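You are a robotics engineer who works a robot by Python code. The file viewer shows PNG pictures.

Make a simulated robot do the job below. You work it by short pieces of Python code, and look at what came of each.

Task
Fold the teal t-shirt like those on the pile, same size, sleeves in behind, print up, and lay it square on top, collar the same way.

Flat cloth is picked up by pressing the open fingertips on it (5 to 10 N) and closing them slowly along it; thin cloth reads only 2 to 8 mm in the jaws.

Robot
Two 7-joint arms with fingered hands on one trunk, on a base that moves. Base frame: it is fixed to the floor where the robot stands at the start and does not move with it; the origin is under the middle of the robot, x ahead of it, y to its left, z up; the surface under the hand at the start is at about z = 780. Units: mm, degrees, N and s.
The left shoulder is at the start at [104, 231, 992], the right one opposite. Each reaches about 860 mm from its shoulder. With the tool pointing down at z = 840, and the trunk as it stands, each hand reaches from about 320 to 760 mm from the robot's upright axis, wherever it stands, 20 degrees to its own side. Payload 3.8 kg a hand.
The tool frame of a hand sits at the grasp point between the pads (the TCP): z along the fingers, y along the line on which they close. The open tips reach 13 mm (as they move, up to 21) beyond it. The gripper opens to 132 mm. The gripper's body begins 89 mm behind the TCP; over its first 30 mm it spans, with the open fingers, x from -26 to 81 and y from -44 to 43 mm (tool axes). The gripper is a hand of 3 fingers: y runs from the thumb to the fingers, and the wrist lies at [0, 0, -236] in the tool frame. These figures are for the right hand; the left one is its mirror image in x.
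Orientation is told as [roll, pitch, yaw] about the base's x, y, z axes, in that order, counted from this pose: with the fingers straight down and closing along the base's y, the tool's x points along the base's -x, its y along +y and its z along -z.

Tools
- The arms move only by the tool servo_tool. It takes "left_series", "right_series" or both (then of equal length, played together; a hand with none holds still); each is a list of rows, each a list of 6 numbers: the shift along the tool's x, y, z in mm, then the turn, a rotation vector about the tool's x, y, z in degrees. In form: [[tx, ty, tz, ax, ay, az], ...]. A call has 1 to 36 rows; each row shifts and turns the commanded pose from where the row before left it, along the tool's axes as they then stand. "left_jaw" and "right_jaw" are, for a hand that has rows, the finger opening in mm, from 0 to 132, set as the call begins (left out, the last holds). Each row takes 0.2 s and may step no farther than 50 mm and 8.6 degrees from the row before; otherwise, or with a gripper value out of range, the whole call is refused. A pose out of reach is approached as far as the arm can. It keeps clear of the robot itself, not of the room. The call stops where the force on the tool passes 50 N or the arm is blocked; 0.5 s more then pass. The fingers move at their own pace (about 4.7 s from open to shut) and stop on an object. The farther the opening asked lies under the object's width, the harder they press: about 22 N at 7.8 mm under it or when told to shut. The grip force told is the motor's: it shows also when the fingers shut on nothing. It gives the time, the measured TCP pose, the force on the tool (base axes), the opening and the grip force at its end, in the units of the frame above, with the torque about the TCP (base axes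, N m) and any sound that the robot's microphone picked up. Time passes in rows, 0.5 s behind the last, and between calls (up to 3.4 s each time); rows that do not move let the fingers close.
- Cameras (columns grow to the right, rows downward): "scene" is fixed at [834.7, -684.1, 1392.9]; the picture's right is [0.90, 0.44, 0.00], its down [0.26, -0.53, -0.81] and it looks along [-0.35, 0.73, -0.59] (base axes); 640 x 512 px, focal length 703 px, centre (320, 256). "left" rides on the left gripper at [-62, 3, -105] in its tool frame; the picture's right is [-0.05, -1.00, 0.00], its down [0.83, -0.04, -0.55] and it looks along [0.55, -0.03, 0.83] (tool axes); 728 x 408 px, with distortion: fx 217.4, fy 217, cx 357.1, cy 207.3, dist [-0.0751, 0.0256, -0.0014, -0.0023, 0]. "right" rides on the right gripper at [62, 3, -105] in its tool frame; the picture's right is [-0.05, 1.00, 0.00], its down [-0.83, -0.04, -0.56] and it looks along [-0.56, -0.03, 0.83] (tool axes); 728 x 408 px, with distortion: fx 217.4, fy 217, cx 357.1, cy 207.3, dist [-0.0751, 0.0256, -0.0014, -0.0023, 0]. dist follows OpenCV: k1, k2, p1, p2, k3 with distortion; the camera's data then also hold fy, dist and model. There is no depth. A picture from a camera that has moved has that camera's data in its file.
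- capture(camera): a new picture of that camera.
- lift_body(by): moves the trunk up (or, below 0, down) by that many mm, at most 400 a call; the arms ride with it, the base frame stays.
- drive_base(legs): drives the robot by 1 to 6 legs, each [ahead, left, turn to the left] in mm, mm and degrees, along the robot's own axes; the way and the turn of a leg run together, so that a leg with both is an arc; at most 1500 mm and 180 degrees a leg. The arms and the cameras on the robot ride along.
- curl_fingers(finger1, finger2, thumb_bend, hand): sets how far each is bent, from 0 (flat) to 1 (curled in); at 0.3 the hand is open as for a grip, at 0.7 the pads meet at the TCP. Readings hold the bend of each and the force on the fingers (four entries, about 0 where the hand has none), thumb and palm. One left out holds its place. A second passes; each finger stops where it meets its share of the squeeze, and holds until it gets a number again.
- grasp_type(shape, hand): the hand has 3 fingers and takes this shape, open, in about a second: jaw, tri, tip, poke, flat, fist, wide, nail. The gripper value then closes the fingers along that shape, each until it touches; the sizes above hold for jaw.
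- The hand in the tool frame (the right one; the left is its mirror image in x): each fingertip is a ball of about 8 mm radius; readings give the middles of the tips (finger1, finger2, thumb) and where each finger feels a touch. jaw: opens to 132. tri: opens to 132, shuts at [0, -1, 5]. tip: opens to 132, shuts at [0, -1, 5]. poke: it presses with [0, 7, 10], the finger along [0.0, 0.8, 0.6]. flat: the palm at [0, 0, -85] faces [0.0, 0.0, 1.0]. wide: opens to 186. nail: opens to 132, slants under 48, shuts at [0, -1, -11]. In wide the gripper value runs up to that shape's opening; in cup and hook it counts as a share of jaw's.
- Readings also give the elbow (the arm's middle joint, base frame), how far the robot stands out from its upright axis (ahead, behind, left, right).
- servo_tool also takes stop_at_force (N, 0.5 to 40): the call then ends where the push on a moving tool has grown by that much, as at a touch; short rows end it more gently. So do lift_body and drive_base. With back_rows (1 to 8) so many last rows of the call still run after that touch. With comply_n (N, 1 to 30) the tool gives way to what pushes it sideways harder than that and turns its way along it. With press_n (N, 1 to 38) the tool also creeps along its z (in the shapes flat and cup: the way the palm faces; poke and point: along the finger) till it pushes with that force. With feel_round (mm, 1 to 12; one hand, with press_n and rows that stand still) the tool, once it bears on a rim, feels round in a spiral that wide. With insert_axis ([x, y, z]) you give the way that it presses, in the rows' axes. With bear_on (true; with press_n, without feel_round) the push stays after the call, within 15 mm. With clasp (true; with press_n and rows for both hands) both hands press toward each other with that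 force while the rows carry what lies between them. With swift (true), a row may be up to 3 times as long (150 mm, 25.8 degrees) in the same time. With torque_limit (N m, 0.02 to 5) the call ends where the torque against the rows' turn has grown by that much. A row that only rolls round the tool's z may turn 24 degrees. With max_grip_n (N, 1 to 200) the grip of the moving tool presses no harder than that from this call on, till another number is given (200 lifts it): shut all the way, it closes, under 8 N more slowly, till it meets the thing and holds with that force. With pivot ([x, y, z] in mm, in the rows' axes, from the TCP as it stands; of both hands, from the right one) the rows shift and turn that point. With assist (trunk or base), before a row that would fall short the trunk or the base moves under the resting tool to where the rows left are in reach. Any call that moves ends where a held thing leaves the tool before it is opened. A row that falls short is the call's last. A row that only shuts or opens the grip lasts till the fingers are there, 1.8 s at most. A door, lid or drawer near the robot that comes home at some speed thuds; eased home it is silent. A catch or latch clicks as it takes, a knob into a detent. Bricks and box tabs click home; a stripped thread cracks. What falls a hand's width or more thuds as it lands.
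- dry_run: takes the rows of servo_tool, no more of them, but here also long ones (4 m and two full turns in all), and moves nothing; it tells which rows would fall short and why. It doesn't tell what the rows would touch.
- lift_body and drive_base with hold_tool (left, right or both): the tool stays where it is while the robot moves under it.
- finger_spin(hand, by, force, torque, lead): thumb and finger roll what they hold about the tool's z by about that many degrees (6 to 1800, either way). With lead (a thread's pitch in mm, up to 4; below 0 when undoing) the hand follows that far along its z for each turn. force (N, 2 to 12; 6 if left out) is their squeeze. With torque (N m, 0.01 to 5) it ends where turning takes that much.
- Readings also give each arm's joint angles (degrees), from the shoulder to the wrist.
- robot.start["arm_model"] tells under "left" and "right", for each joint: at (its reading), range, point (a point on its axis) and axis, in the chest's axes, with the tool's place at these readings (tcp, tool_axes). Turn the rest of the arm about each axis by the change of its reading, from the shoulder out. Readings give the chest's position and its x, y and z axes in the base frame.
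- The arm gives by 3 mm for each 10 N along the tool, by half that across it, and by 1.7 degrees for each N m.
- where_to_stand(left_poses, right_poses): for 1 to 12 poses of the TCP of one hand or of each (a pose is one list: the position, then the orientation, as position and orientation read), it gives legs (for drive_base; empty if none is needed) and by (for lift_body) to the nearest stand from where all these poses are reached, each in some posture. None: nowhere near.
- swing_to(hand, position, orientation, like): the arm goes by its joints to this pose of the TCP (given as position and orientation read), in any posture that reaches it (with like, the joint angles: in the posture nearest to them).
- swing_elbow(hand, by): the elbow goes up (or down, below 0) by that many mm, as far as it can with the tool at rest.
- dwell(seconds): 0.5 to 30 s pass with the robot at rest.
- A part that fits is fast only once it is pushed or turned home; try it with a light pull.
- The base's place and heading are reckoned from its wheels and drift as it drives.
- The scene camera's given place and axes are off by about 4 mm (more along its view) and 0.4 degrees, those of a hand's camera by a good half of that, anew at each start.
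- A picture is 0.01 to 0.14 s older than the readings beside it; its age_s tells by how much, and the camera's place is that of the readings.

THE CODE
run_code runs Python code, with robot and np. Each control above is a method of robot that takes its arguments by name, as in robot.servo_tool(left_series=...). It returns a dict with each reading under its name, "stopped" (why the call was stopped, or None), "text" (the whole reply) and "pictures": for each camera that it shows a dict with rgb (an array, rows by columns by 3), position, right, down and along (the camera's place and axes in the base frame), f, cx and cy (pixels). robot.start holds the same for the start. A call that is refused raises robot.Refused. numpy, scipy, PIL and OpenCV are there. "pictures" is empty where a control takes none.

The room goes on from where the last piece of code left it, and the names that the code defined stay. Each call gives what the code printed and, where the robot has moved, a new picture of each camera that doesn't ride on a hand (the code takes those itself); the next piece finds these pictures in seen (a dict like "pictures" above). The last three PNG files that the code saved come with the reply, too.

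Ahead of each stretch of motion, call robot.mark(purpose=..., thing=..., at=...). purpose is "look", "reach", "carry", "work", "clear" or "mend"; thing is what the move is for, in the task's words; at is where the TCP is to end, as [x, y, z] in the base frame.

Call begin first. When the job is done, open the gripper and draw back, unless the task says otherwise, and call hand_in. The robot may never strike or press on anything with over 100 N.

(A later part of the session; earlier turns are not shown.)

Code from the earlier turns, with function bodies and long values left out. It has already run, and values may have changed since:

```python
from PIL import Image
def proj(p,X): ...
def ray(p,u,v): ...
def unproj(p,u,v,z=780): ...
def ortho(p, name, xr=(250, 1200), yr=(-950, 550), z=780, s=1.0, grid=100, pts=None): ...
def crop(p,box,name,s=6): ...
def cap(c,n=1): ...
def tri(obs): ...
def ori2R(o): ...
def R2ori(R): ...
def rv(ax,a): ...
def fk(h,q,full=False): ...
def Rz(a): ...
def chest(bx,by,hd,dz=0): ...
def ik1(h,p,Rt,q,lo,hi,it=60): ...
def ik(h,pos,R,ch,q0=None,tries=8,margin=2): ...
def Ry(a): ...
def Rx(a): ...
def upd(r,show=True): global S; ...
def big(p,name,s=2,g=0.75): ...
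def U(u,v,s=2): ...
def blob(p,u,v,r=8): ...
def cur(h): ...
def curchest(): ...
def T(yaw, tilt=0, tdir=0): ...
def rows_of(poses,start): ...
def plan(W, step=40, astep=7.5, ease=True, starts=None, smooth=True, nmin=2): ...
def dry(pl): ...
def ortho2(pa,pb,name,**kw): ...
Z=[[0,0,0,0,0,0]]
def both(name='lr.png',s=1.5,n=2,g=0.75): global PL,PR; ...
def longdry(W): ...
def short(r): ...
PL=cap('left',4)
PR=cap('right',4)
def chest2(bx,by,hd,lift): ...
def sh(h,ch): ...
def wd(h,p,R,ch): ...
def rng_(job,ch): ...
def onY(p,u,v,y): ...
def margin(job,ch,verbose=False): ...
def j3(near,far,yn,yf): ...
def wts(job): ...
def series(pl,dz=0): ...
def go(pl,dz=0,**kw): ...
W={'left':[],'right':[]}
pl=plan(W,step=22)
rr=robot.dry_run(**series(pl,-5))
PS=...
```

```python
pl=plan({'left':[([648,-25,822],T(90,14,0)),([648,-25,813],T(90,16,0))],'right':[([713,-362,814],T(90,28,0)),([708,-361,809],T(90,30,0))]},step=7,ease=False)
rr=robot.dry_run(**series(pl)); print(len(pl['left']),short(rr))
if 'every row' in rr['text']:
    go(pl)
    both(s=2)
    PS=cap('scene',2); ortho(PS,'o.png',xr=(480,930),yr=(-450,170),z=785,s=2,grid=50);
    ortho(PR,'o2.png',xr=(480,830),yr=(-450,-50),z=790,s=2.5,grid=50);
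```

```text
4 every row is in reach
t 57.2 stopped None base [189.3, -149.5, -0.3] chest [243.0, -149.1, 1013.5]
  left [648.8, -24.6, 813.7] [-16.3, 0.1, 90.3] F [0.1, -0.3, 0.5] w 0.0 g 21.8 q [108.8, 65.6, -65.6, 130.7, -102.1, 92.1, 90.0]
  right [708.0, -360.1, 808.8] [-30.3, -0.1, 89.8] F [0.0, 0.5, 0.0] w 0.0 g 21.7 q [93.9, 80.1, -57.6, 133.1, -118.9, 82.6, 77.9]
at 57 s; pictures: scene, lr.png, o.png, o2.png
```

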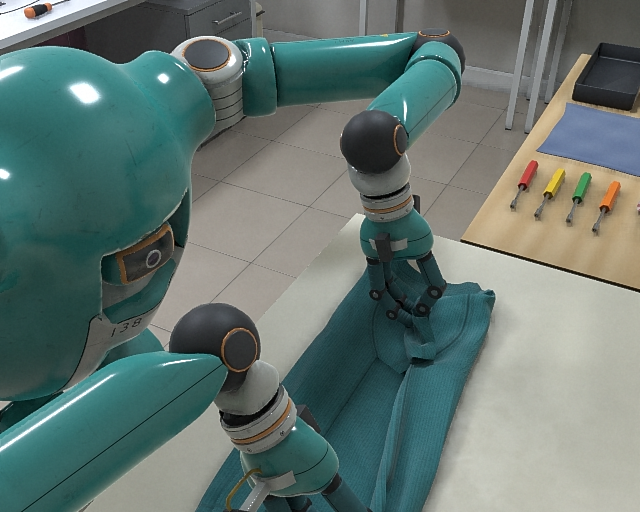

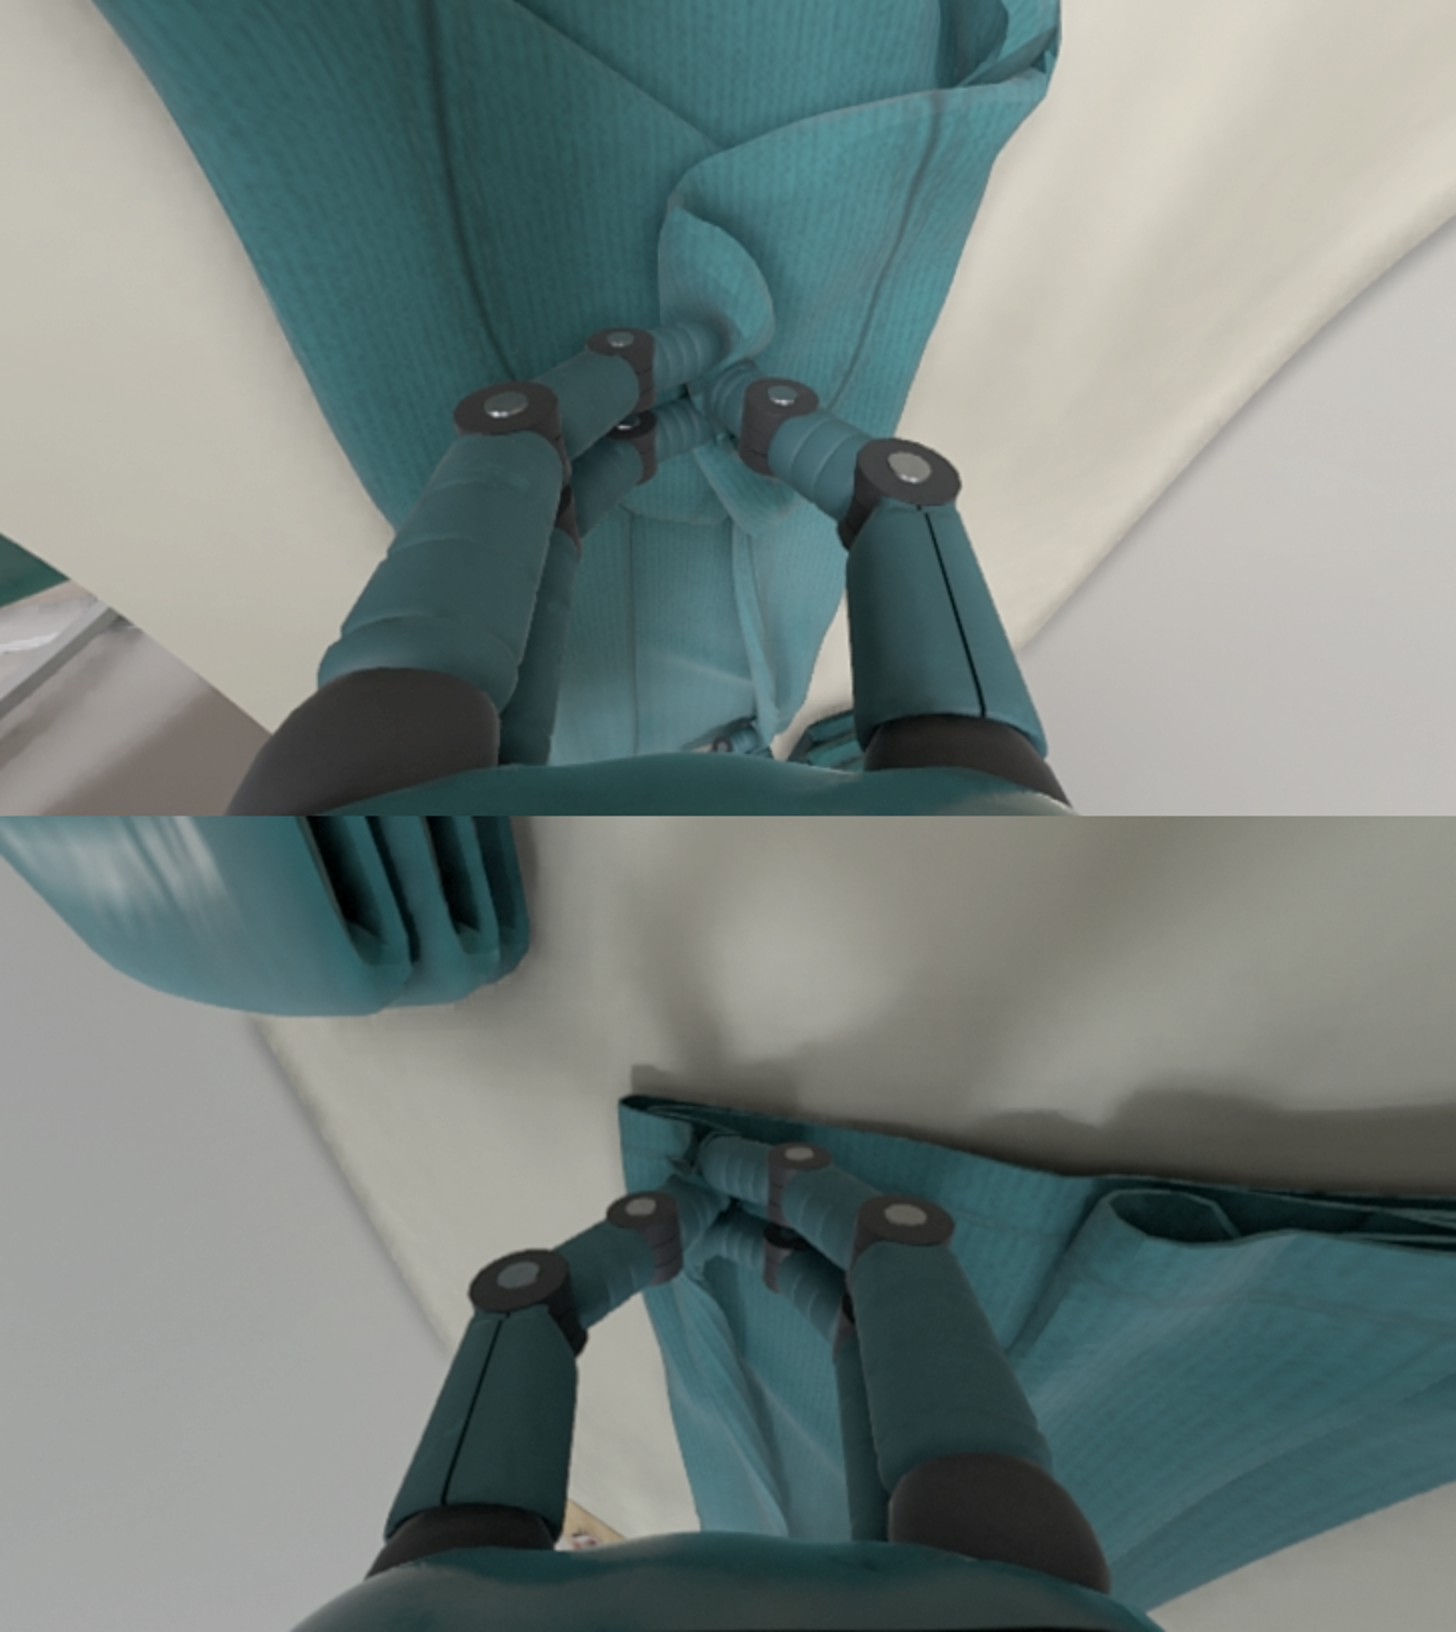

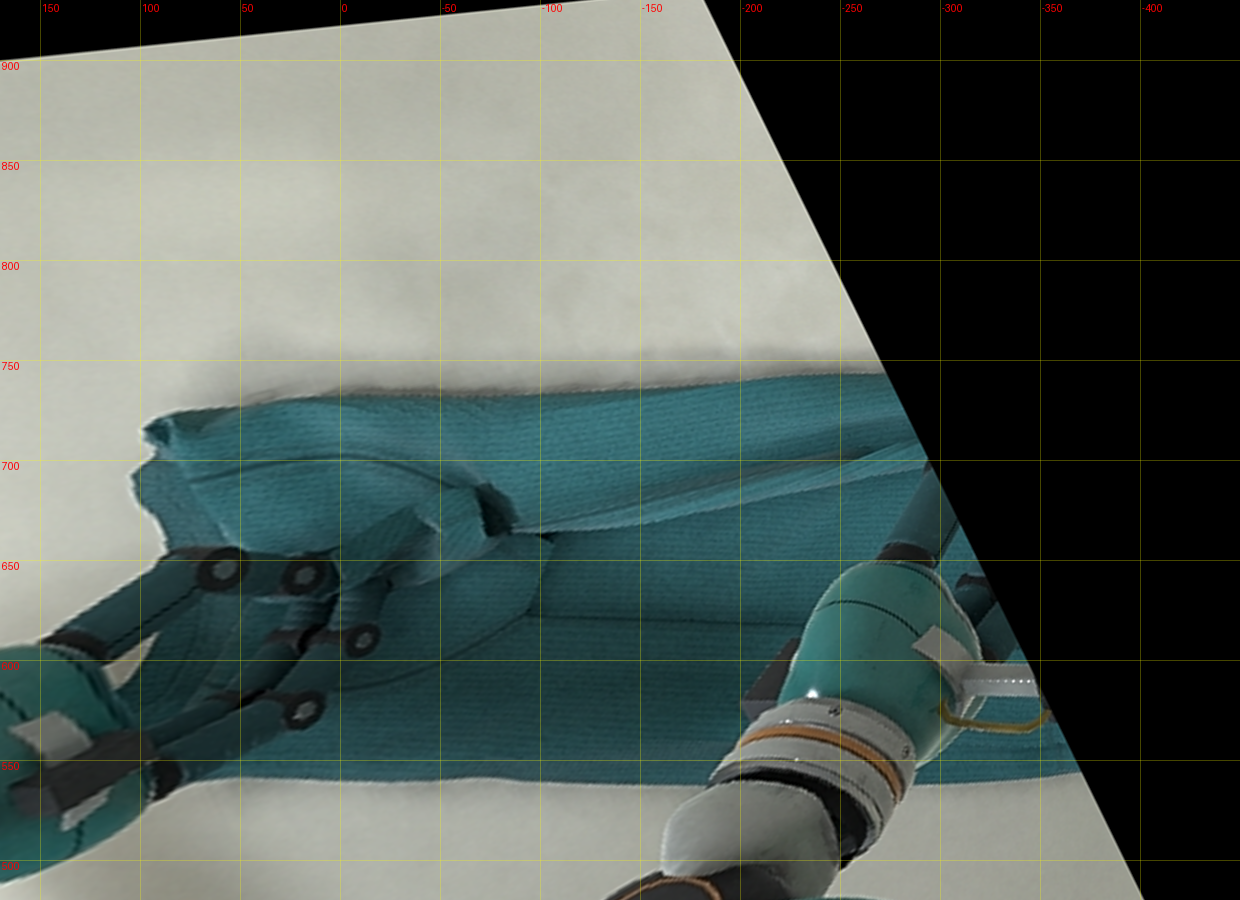

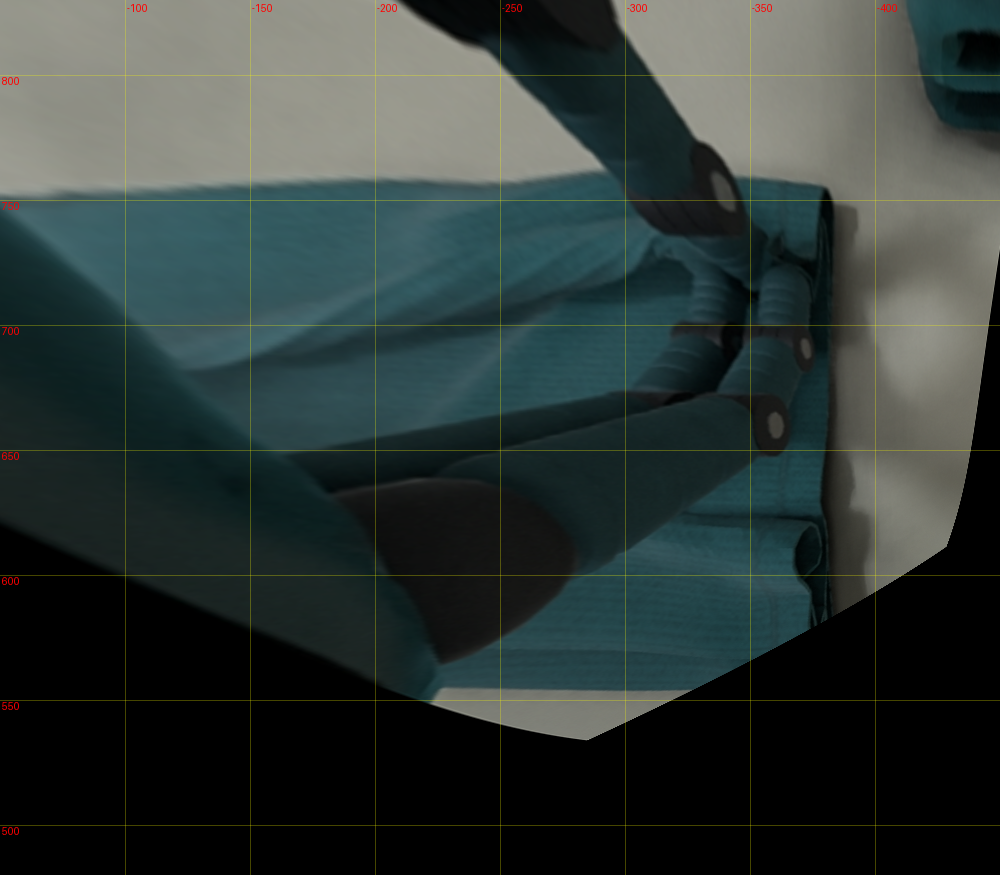

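```python
W={'left':[([630,-25,812],T(90,12,0)),([600,-25,811],T(90,6,0)),([585,-25,822],T(90,2,0)),([600,-15,885],T(90,0,0))],
   'right':[([695,-361,812],T(90,22,0)),([672,-361,810],T(90,12,0)),([655,-361,818],T(90,5,0)),([650,-340,885],T(90,0,0))]}
pl=plan(W,step=16,astep=5)
pl['left']=[cur('left')]*3+pl['left']
pl['right']=[(np.array([708,-361,810.+k]),T(90,29-k,0)) for k in (1,2,3)]+pl['right']
rr=robot.dry_run(**series(pl)); print(len(pl['left']),short(rr))
if 'every row' in rr['text']:
    robot.mark(purpose='clear',thing='teal t-shirt',at=[600,-15,885])
    go(pl,left_jaw=30,right_jaw=26)
    both(s=2)
    PS=cap('scene',2); ortho(PS,'o.png',xr=(480,830),yr=(-450,170),z=790,s=2,grid=50);
    ortho2(PL,PR,'o2.png',xr=(480,830),yr=(-450,170),z=790,s=2,grid=50);
```

```text
15 every row is in reach
t 60.8 stopped None base [189.3, -149.5, -0.3] chest [243.4, -149.2, 1012.8]
  left [599.9, -14.9, 884.0] [-0.2, -0.2, 89.9] F [0.2, 0.0, -0.1] w 31.3 g 0.0 q [115.8, 67.6, -58.4, 124.9, -74.9, 100.0, 85.9]
  right [650.2, -339.8, 884.4] [0.1, 0.1, 90.0] F [-0.1, 0.1, 0.0] w 27.9 g 0.0 q [109.6, 73.1, -54.2, 116.1, -78.1, 102.9, 70.5]
at 61 s; pictures: scene, lr.png, o.png, o2.png
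```

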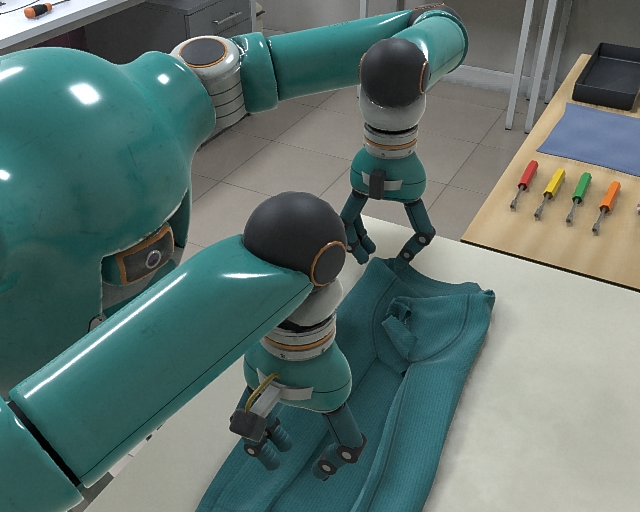

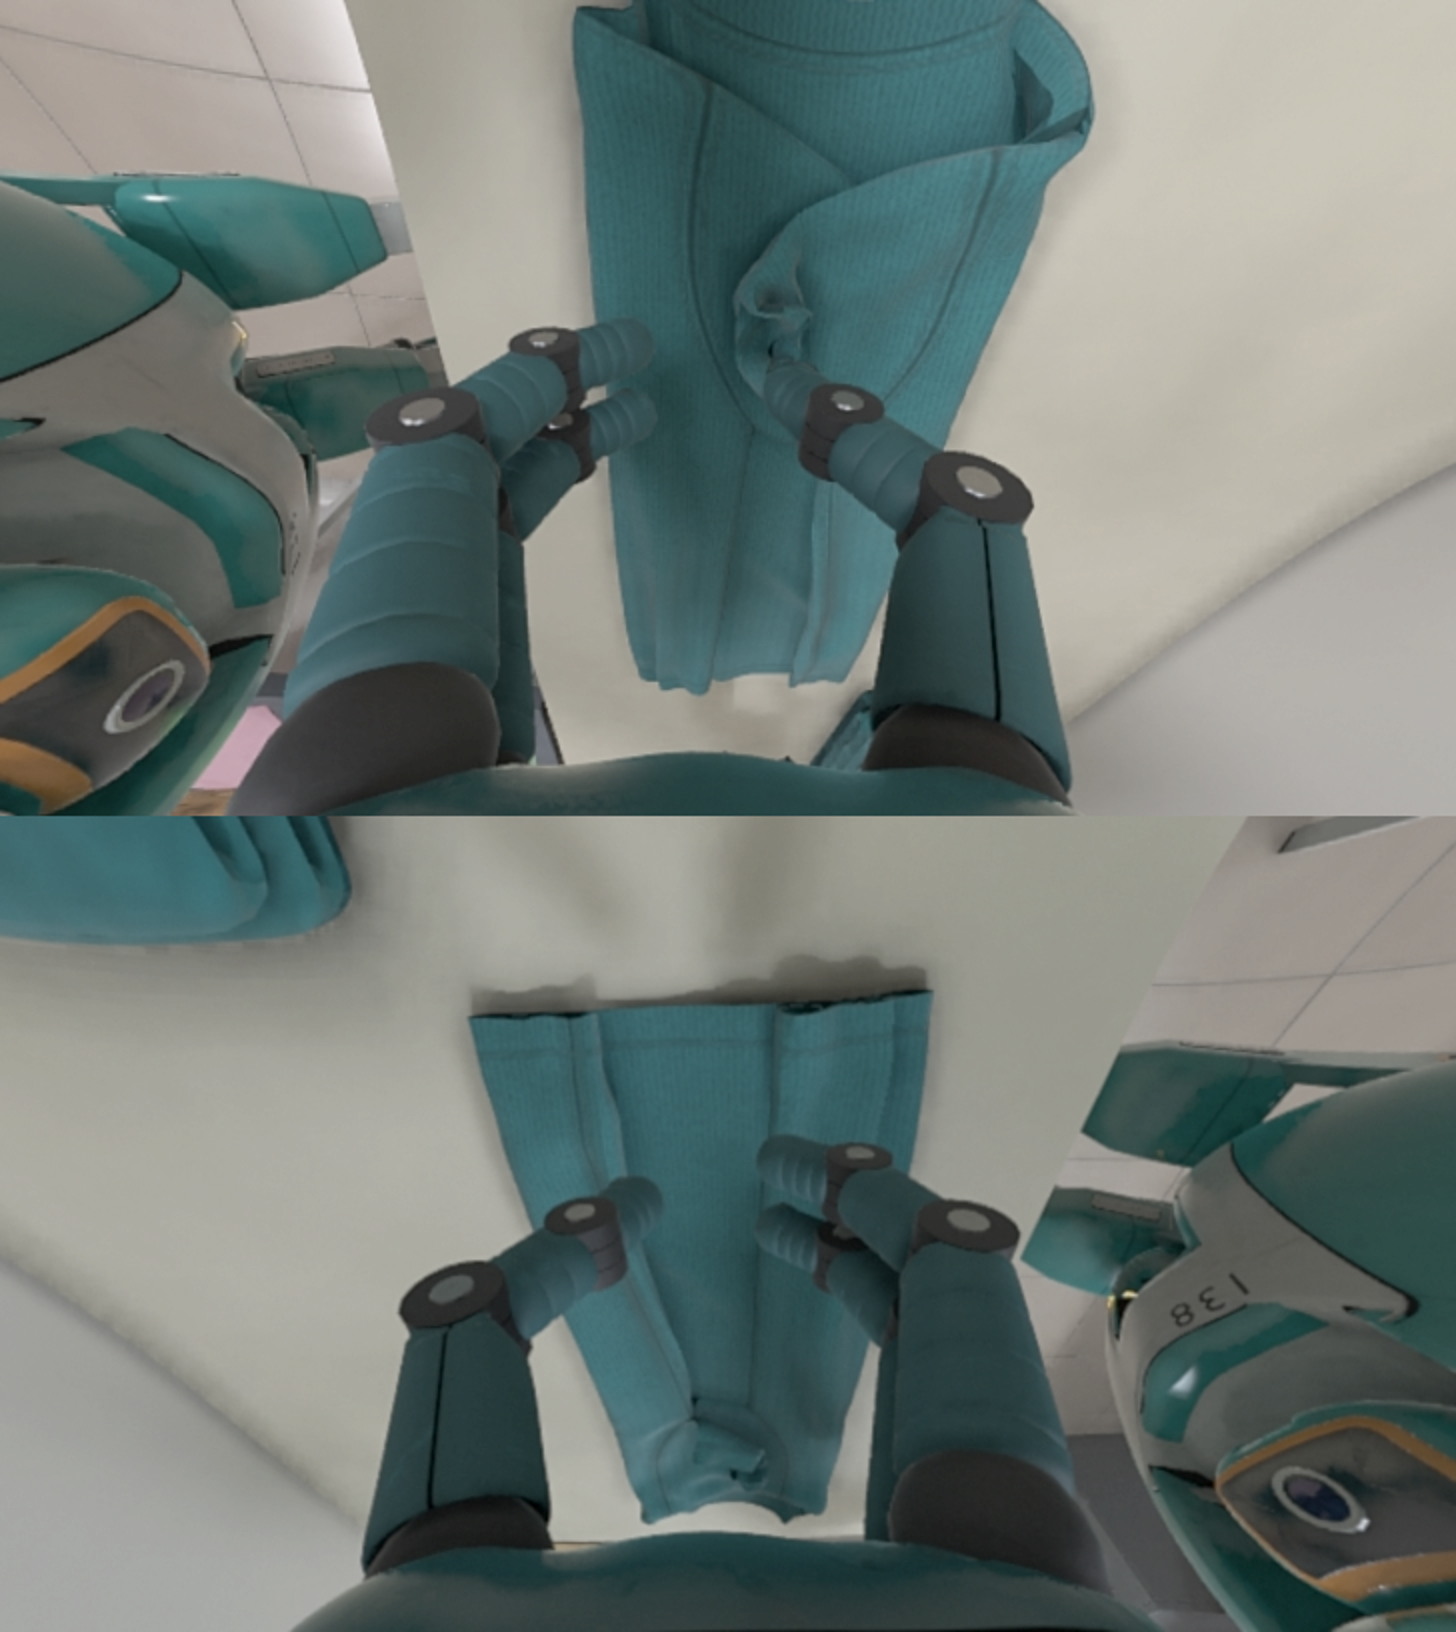

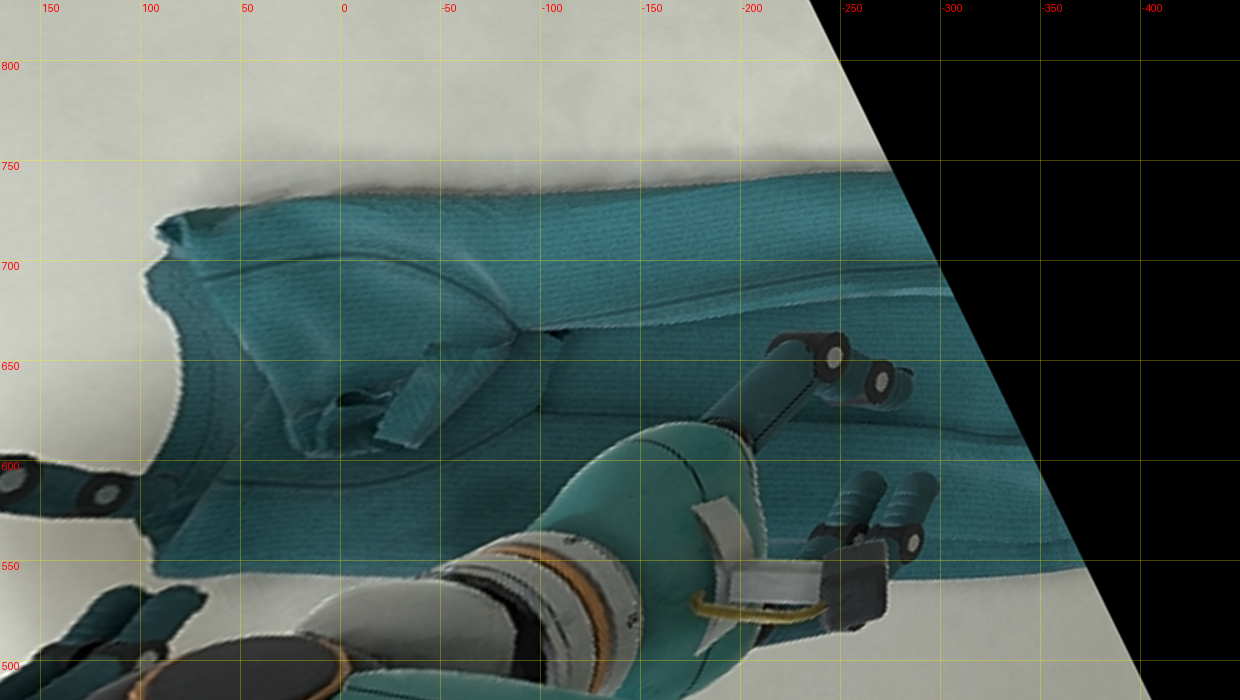

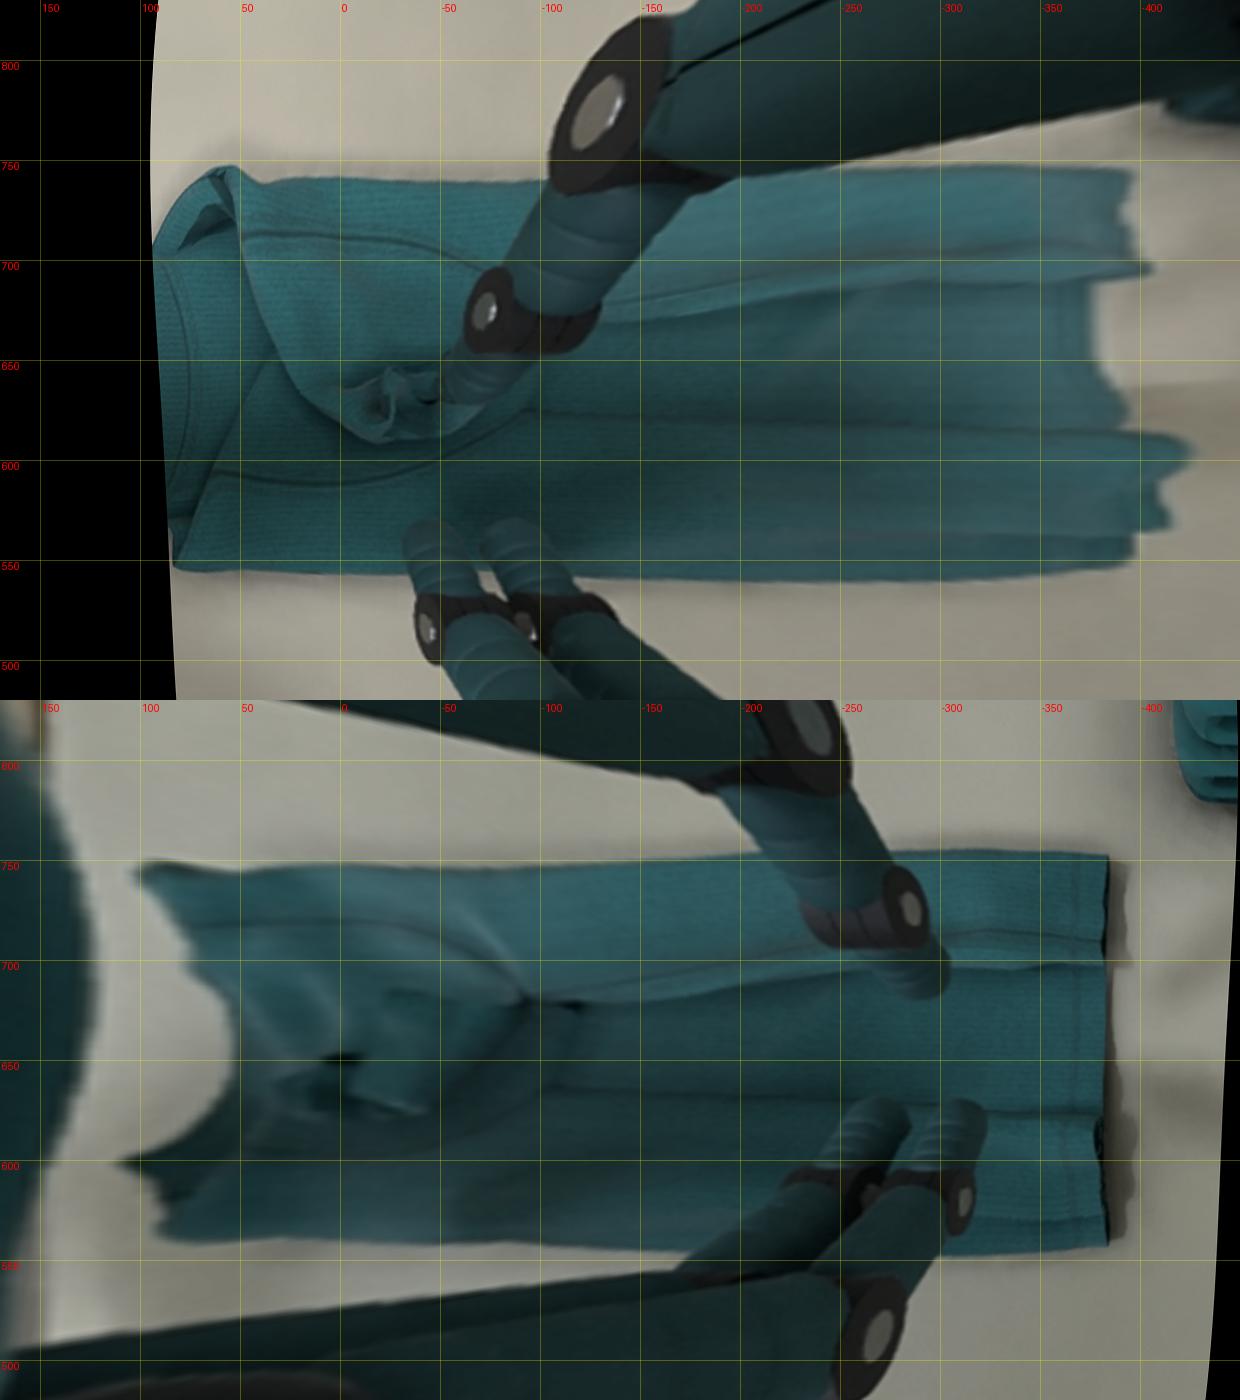

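```python
PS=cap('scene',5);PL=cap('left',5);PR=cap('right',5)
def crop(p,box,name,s=6,g=0.7):
    a=np.clip((p['rgb']/255.)**g*255,0,255).astype(np.uint8)
    im=Image.fromarray(a).crop(box); im=im.resize((im.width*s,im.height*s),Image.BICUBIC); im.save(name)
crop(PS,(350,250,510,400),'c1.png',7);crop(PL,(330,0,560,240),'c2.png',5);crop(PR,(300,260,430,365),'c3.png',8)
```

```text
at 61 s; pictures: c1.png, c2.png, c3.png
```

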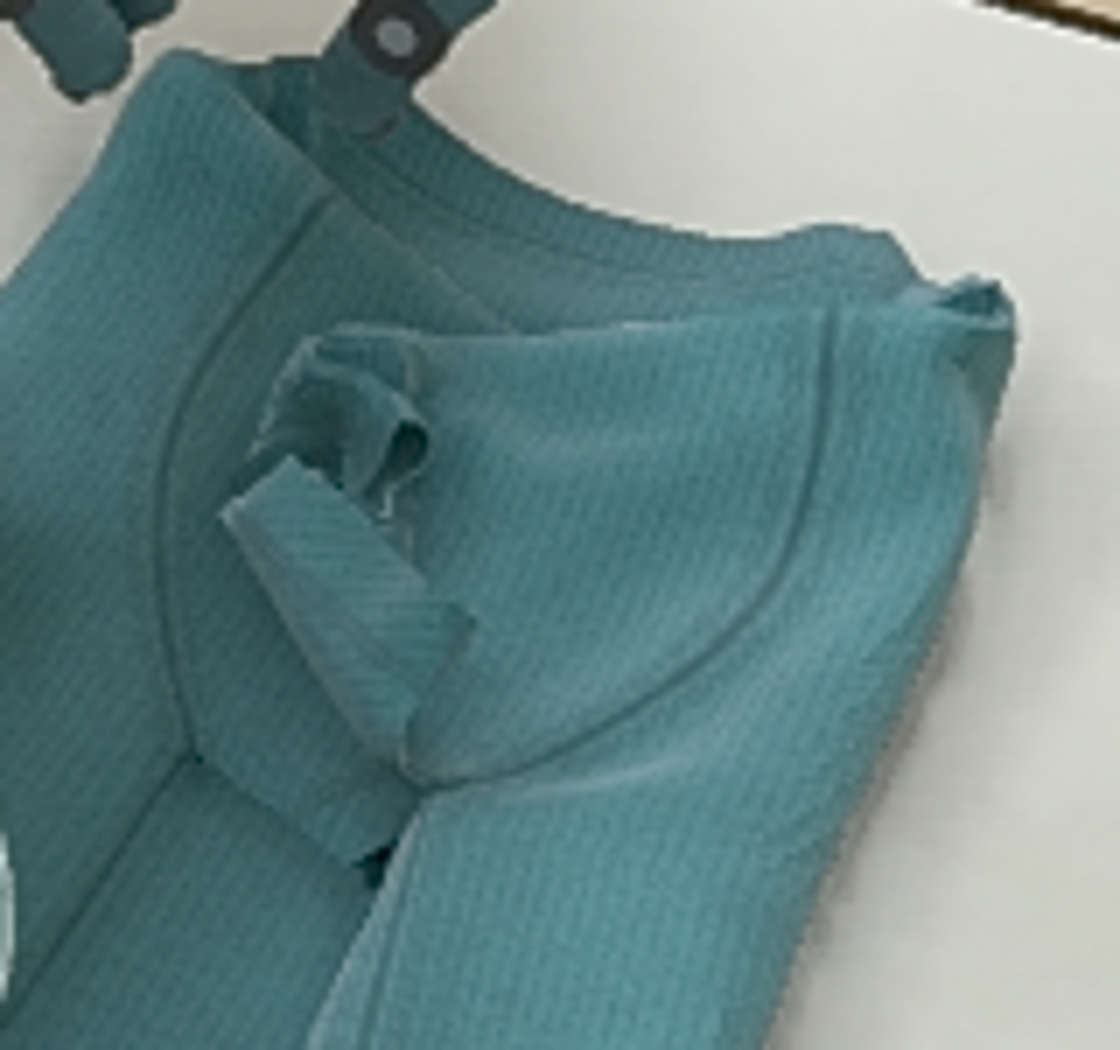

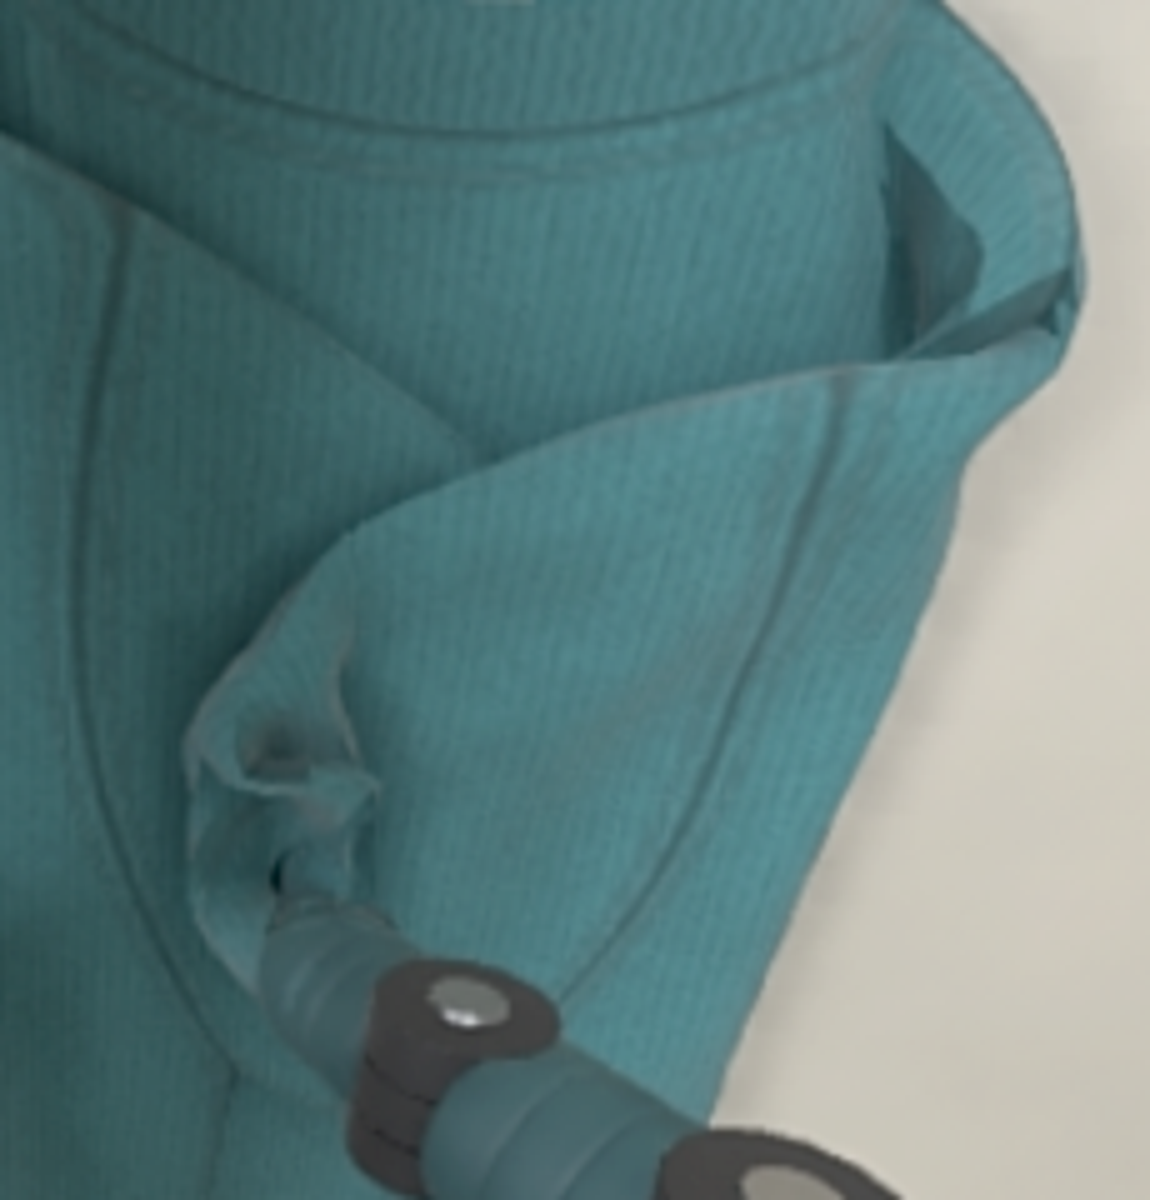

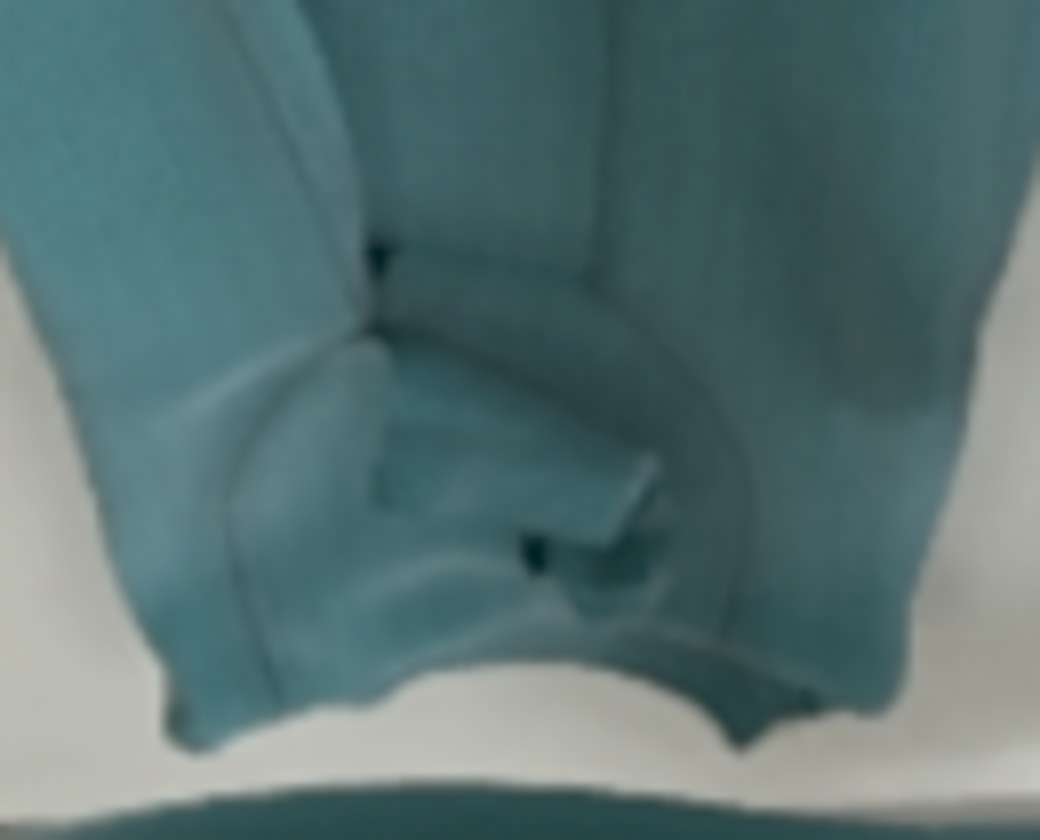

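```python
cs=lambda u,v:(350+(u+.5)/7-.5,250+(v+.5)/7-.5)
cl=lambda u,v:(330+(u+.5)/5-.5,(v+.5)/5-.5)
cr=lambda u,v:(300+(u+.5)/8-.5,260+(v+.5)/8-.5)
for n,a,b in [('armpit1',(190,755),(235,1070)),('seam top1',(330,197),(125,205)),('seam top2',(832,305),(840,372)),('loop',(415,430),(375,790)),('sleeve edge',(340,328),(350,535)),('cross',(515,332),(485,462)),('corner',(1000,285),(1075,275))]:
    print(n,tri([(PS,*cs(*a)),(PL,*cl(*b))]))
for n,a,b in [('armpit1',(190,755),(598,280)),('armpit2',(420,790),(372,330)),('cuff corner',(222,515),(652,458)),('cuff low',(470,622),(378,500)),('cuff mid',(292,460),(610,543))]:
    print(n,tri([(PS,*cs(*a)),(PR,*cr(*b))]))
```

```text
armpit1 (array([624.9, -95. , 786.5]), [1.1, 1.1])
seam top1 (array([591.7,  63.6, 787.7]), [2.7, 2.7])
seam top2 (array([696.5,  48.3, 810.3]), [2.8, 2.8])
loop (array([638.8, -19.5, 808.4]), [2.7, 2.7])
sleeve edge (array([621.1,  16.7, 800.3]), [12.2, 12.2])
cross (array([646. ,  30.3, 798.8]), [7.2, 7.2])
corner (array([723.3,  61.8, 814.5]), [1.9, 1.9])
armpit1 (array([ 632.4, -111. ,  797.4]), [5.2, 5.2])
armpit2 (array([ 674.1, -115.4,  810.1]), [5.8, 5.8])
cuff corner (array([620.4, -63.4, 807.6]), [7.2, 7.2])
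cuff low (array([673.8, -93.2, 829.7]), [5.6, 5.6])
cuff mid (array([630.3, -58.2, 821.2]), [6.4, 6.4])
at 61 s; pictures: none, as the robot has not moved
```

```python
p1=plan({'left':[([655,-15,865],T(35)),([672,-22,818],T(0))]},step=25)
p2=plan({'left':[([666,-24,807],T(0)),([620,-38,806],T(0)),([578,-52,805],T(0)),([574,-52,825],T(0)),([600,-30,880],T(0))]},step=14,starts={'left':p1['left'][-1]},ease=False)
pl={'left':p1['left']+p2['left']}
rr=robot.dry_run(**series(pl)); print(len(pl['left']),short(rr))
if 'every row' in rr['text']:
    robot.mark(purpose='mend',thing='teal t-shirt sleeve',at=[600,-30,880])
    go(pl,left_jaw=36)
    both(s=2)
    PS=cap('scene',2); ortho(PS,'o.png',xr=(480,830),yr=(-450,170),z=790,s=2,grid=50);
```

```text
28 every row is in reach
t 66.9 stopped None base [189.3, -149.5, -0.3] chest [243.0, -149.0, 1014.1]
  left [599.7, -30.5, 880.8] [-0.1, 0.2, 0.2] F [-0.3, -0.2, -0.2] w 36.9 g 0.1 q [115.1, 64.3, -58.0, 123.7, -75.9, 100.4, -2.0]
  right [650.4, -340.3, 885.4] [0.1, 0.2, 90.0] F [0.0, -0.1, -0.2] w 27.9 g 0.0 q [110.0, 73.3, -55.0, 116.1, -78.0, 102.5, 70.3]
at 67 s; pictures: scene, lr.png, o.png
```

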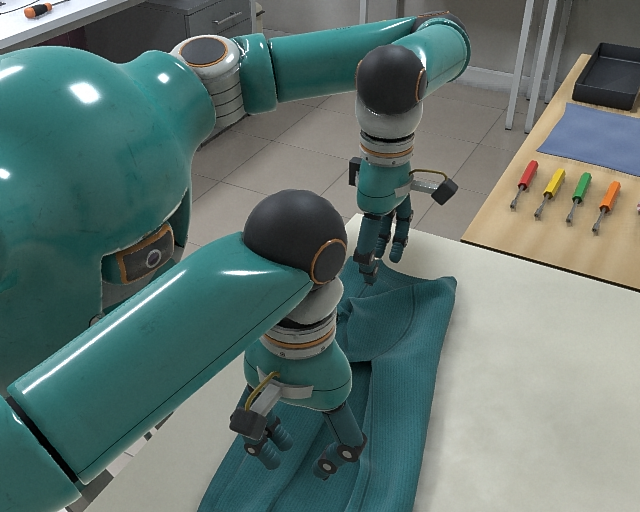

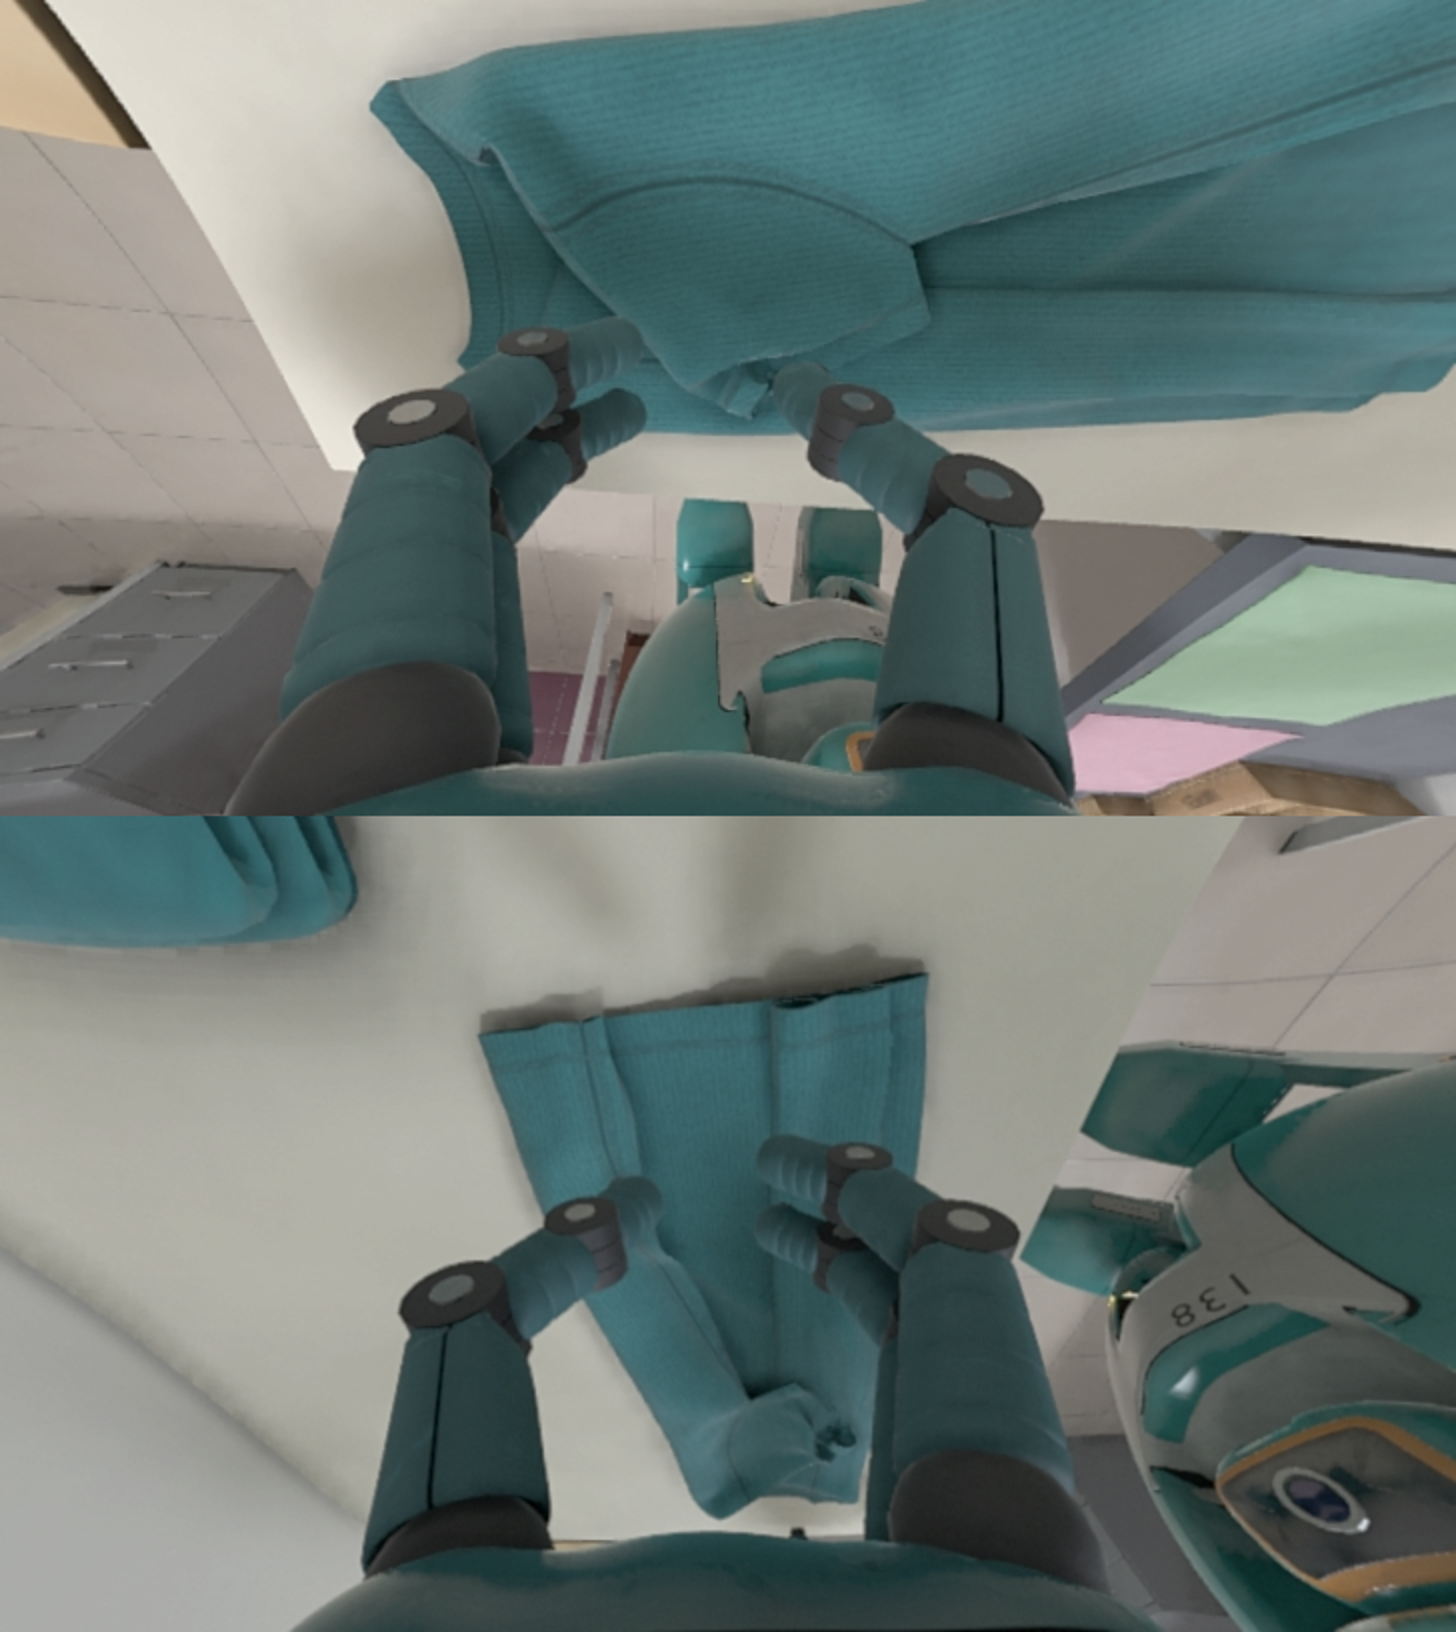

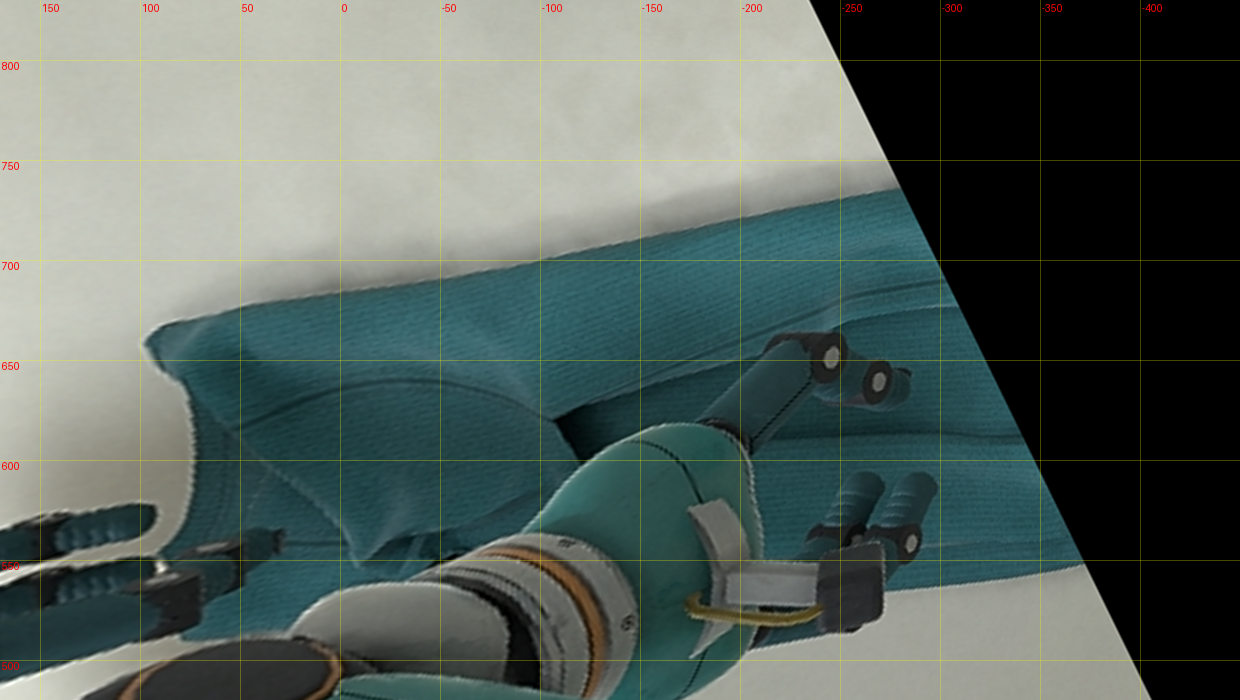

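```python
PS=cap('scene',4);PL=cap('left',4);PR=cap('right',4)
ortho2(PL,PR,'o2.png',xr=(460,800),yr=(-450,170),z=790,s=2.2,grid=50);
crop(PL,(150,0,500,240),'c2.png',4);crop(PR,(300,260,450,365),'c3.png',8)
```

```text
at 67 s; pictures: o2.png, c2.png, c3.png
```

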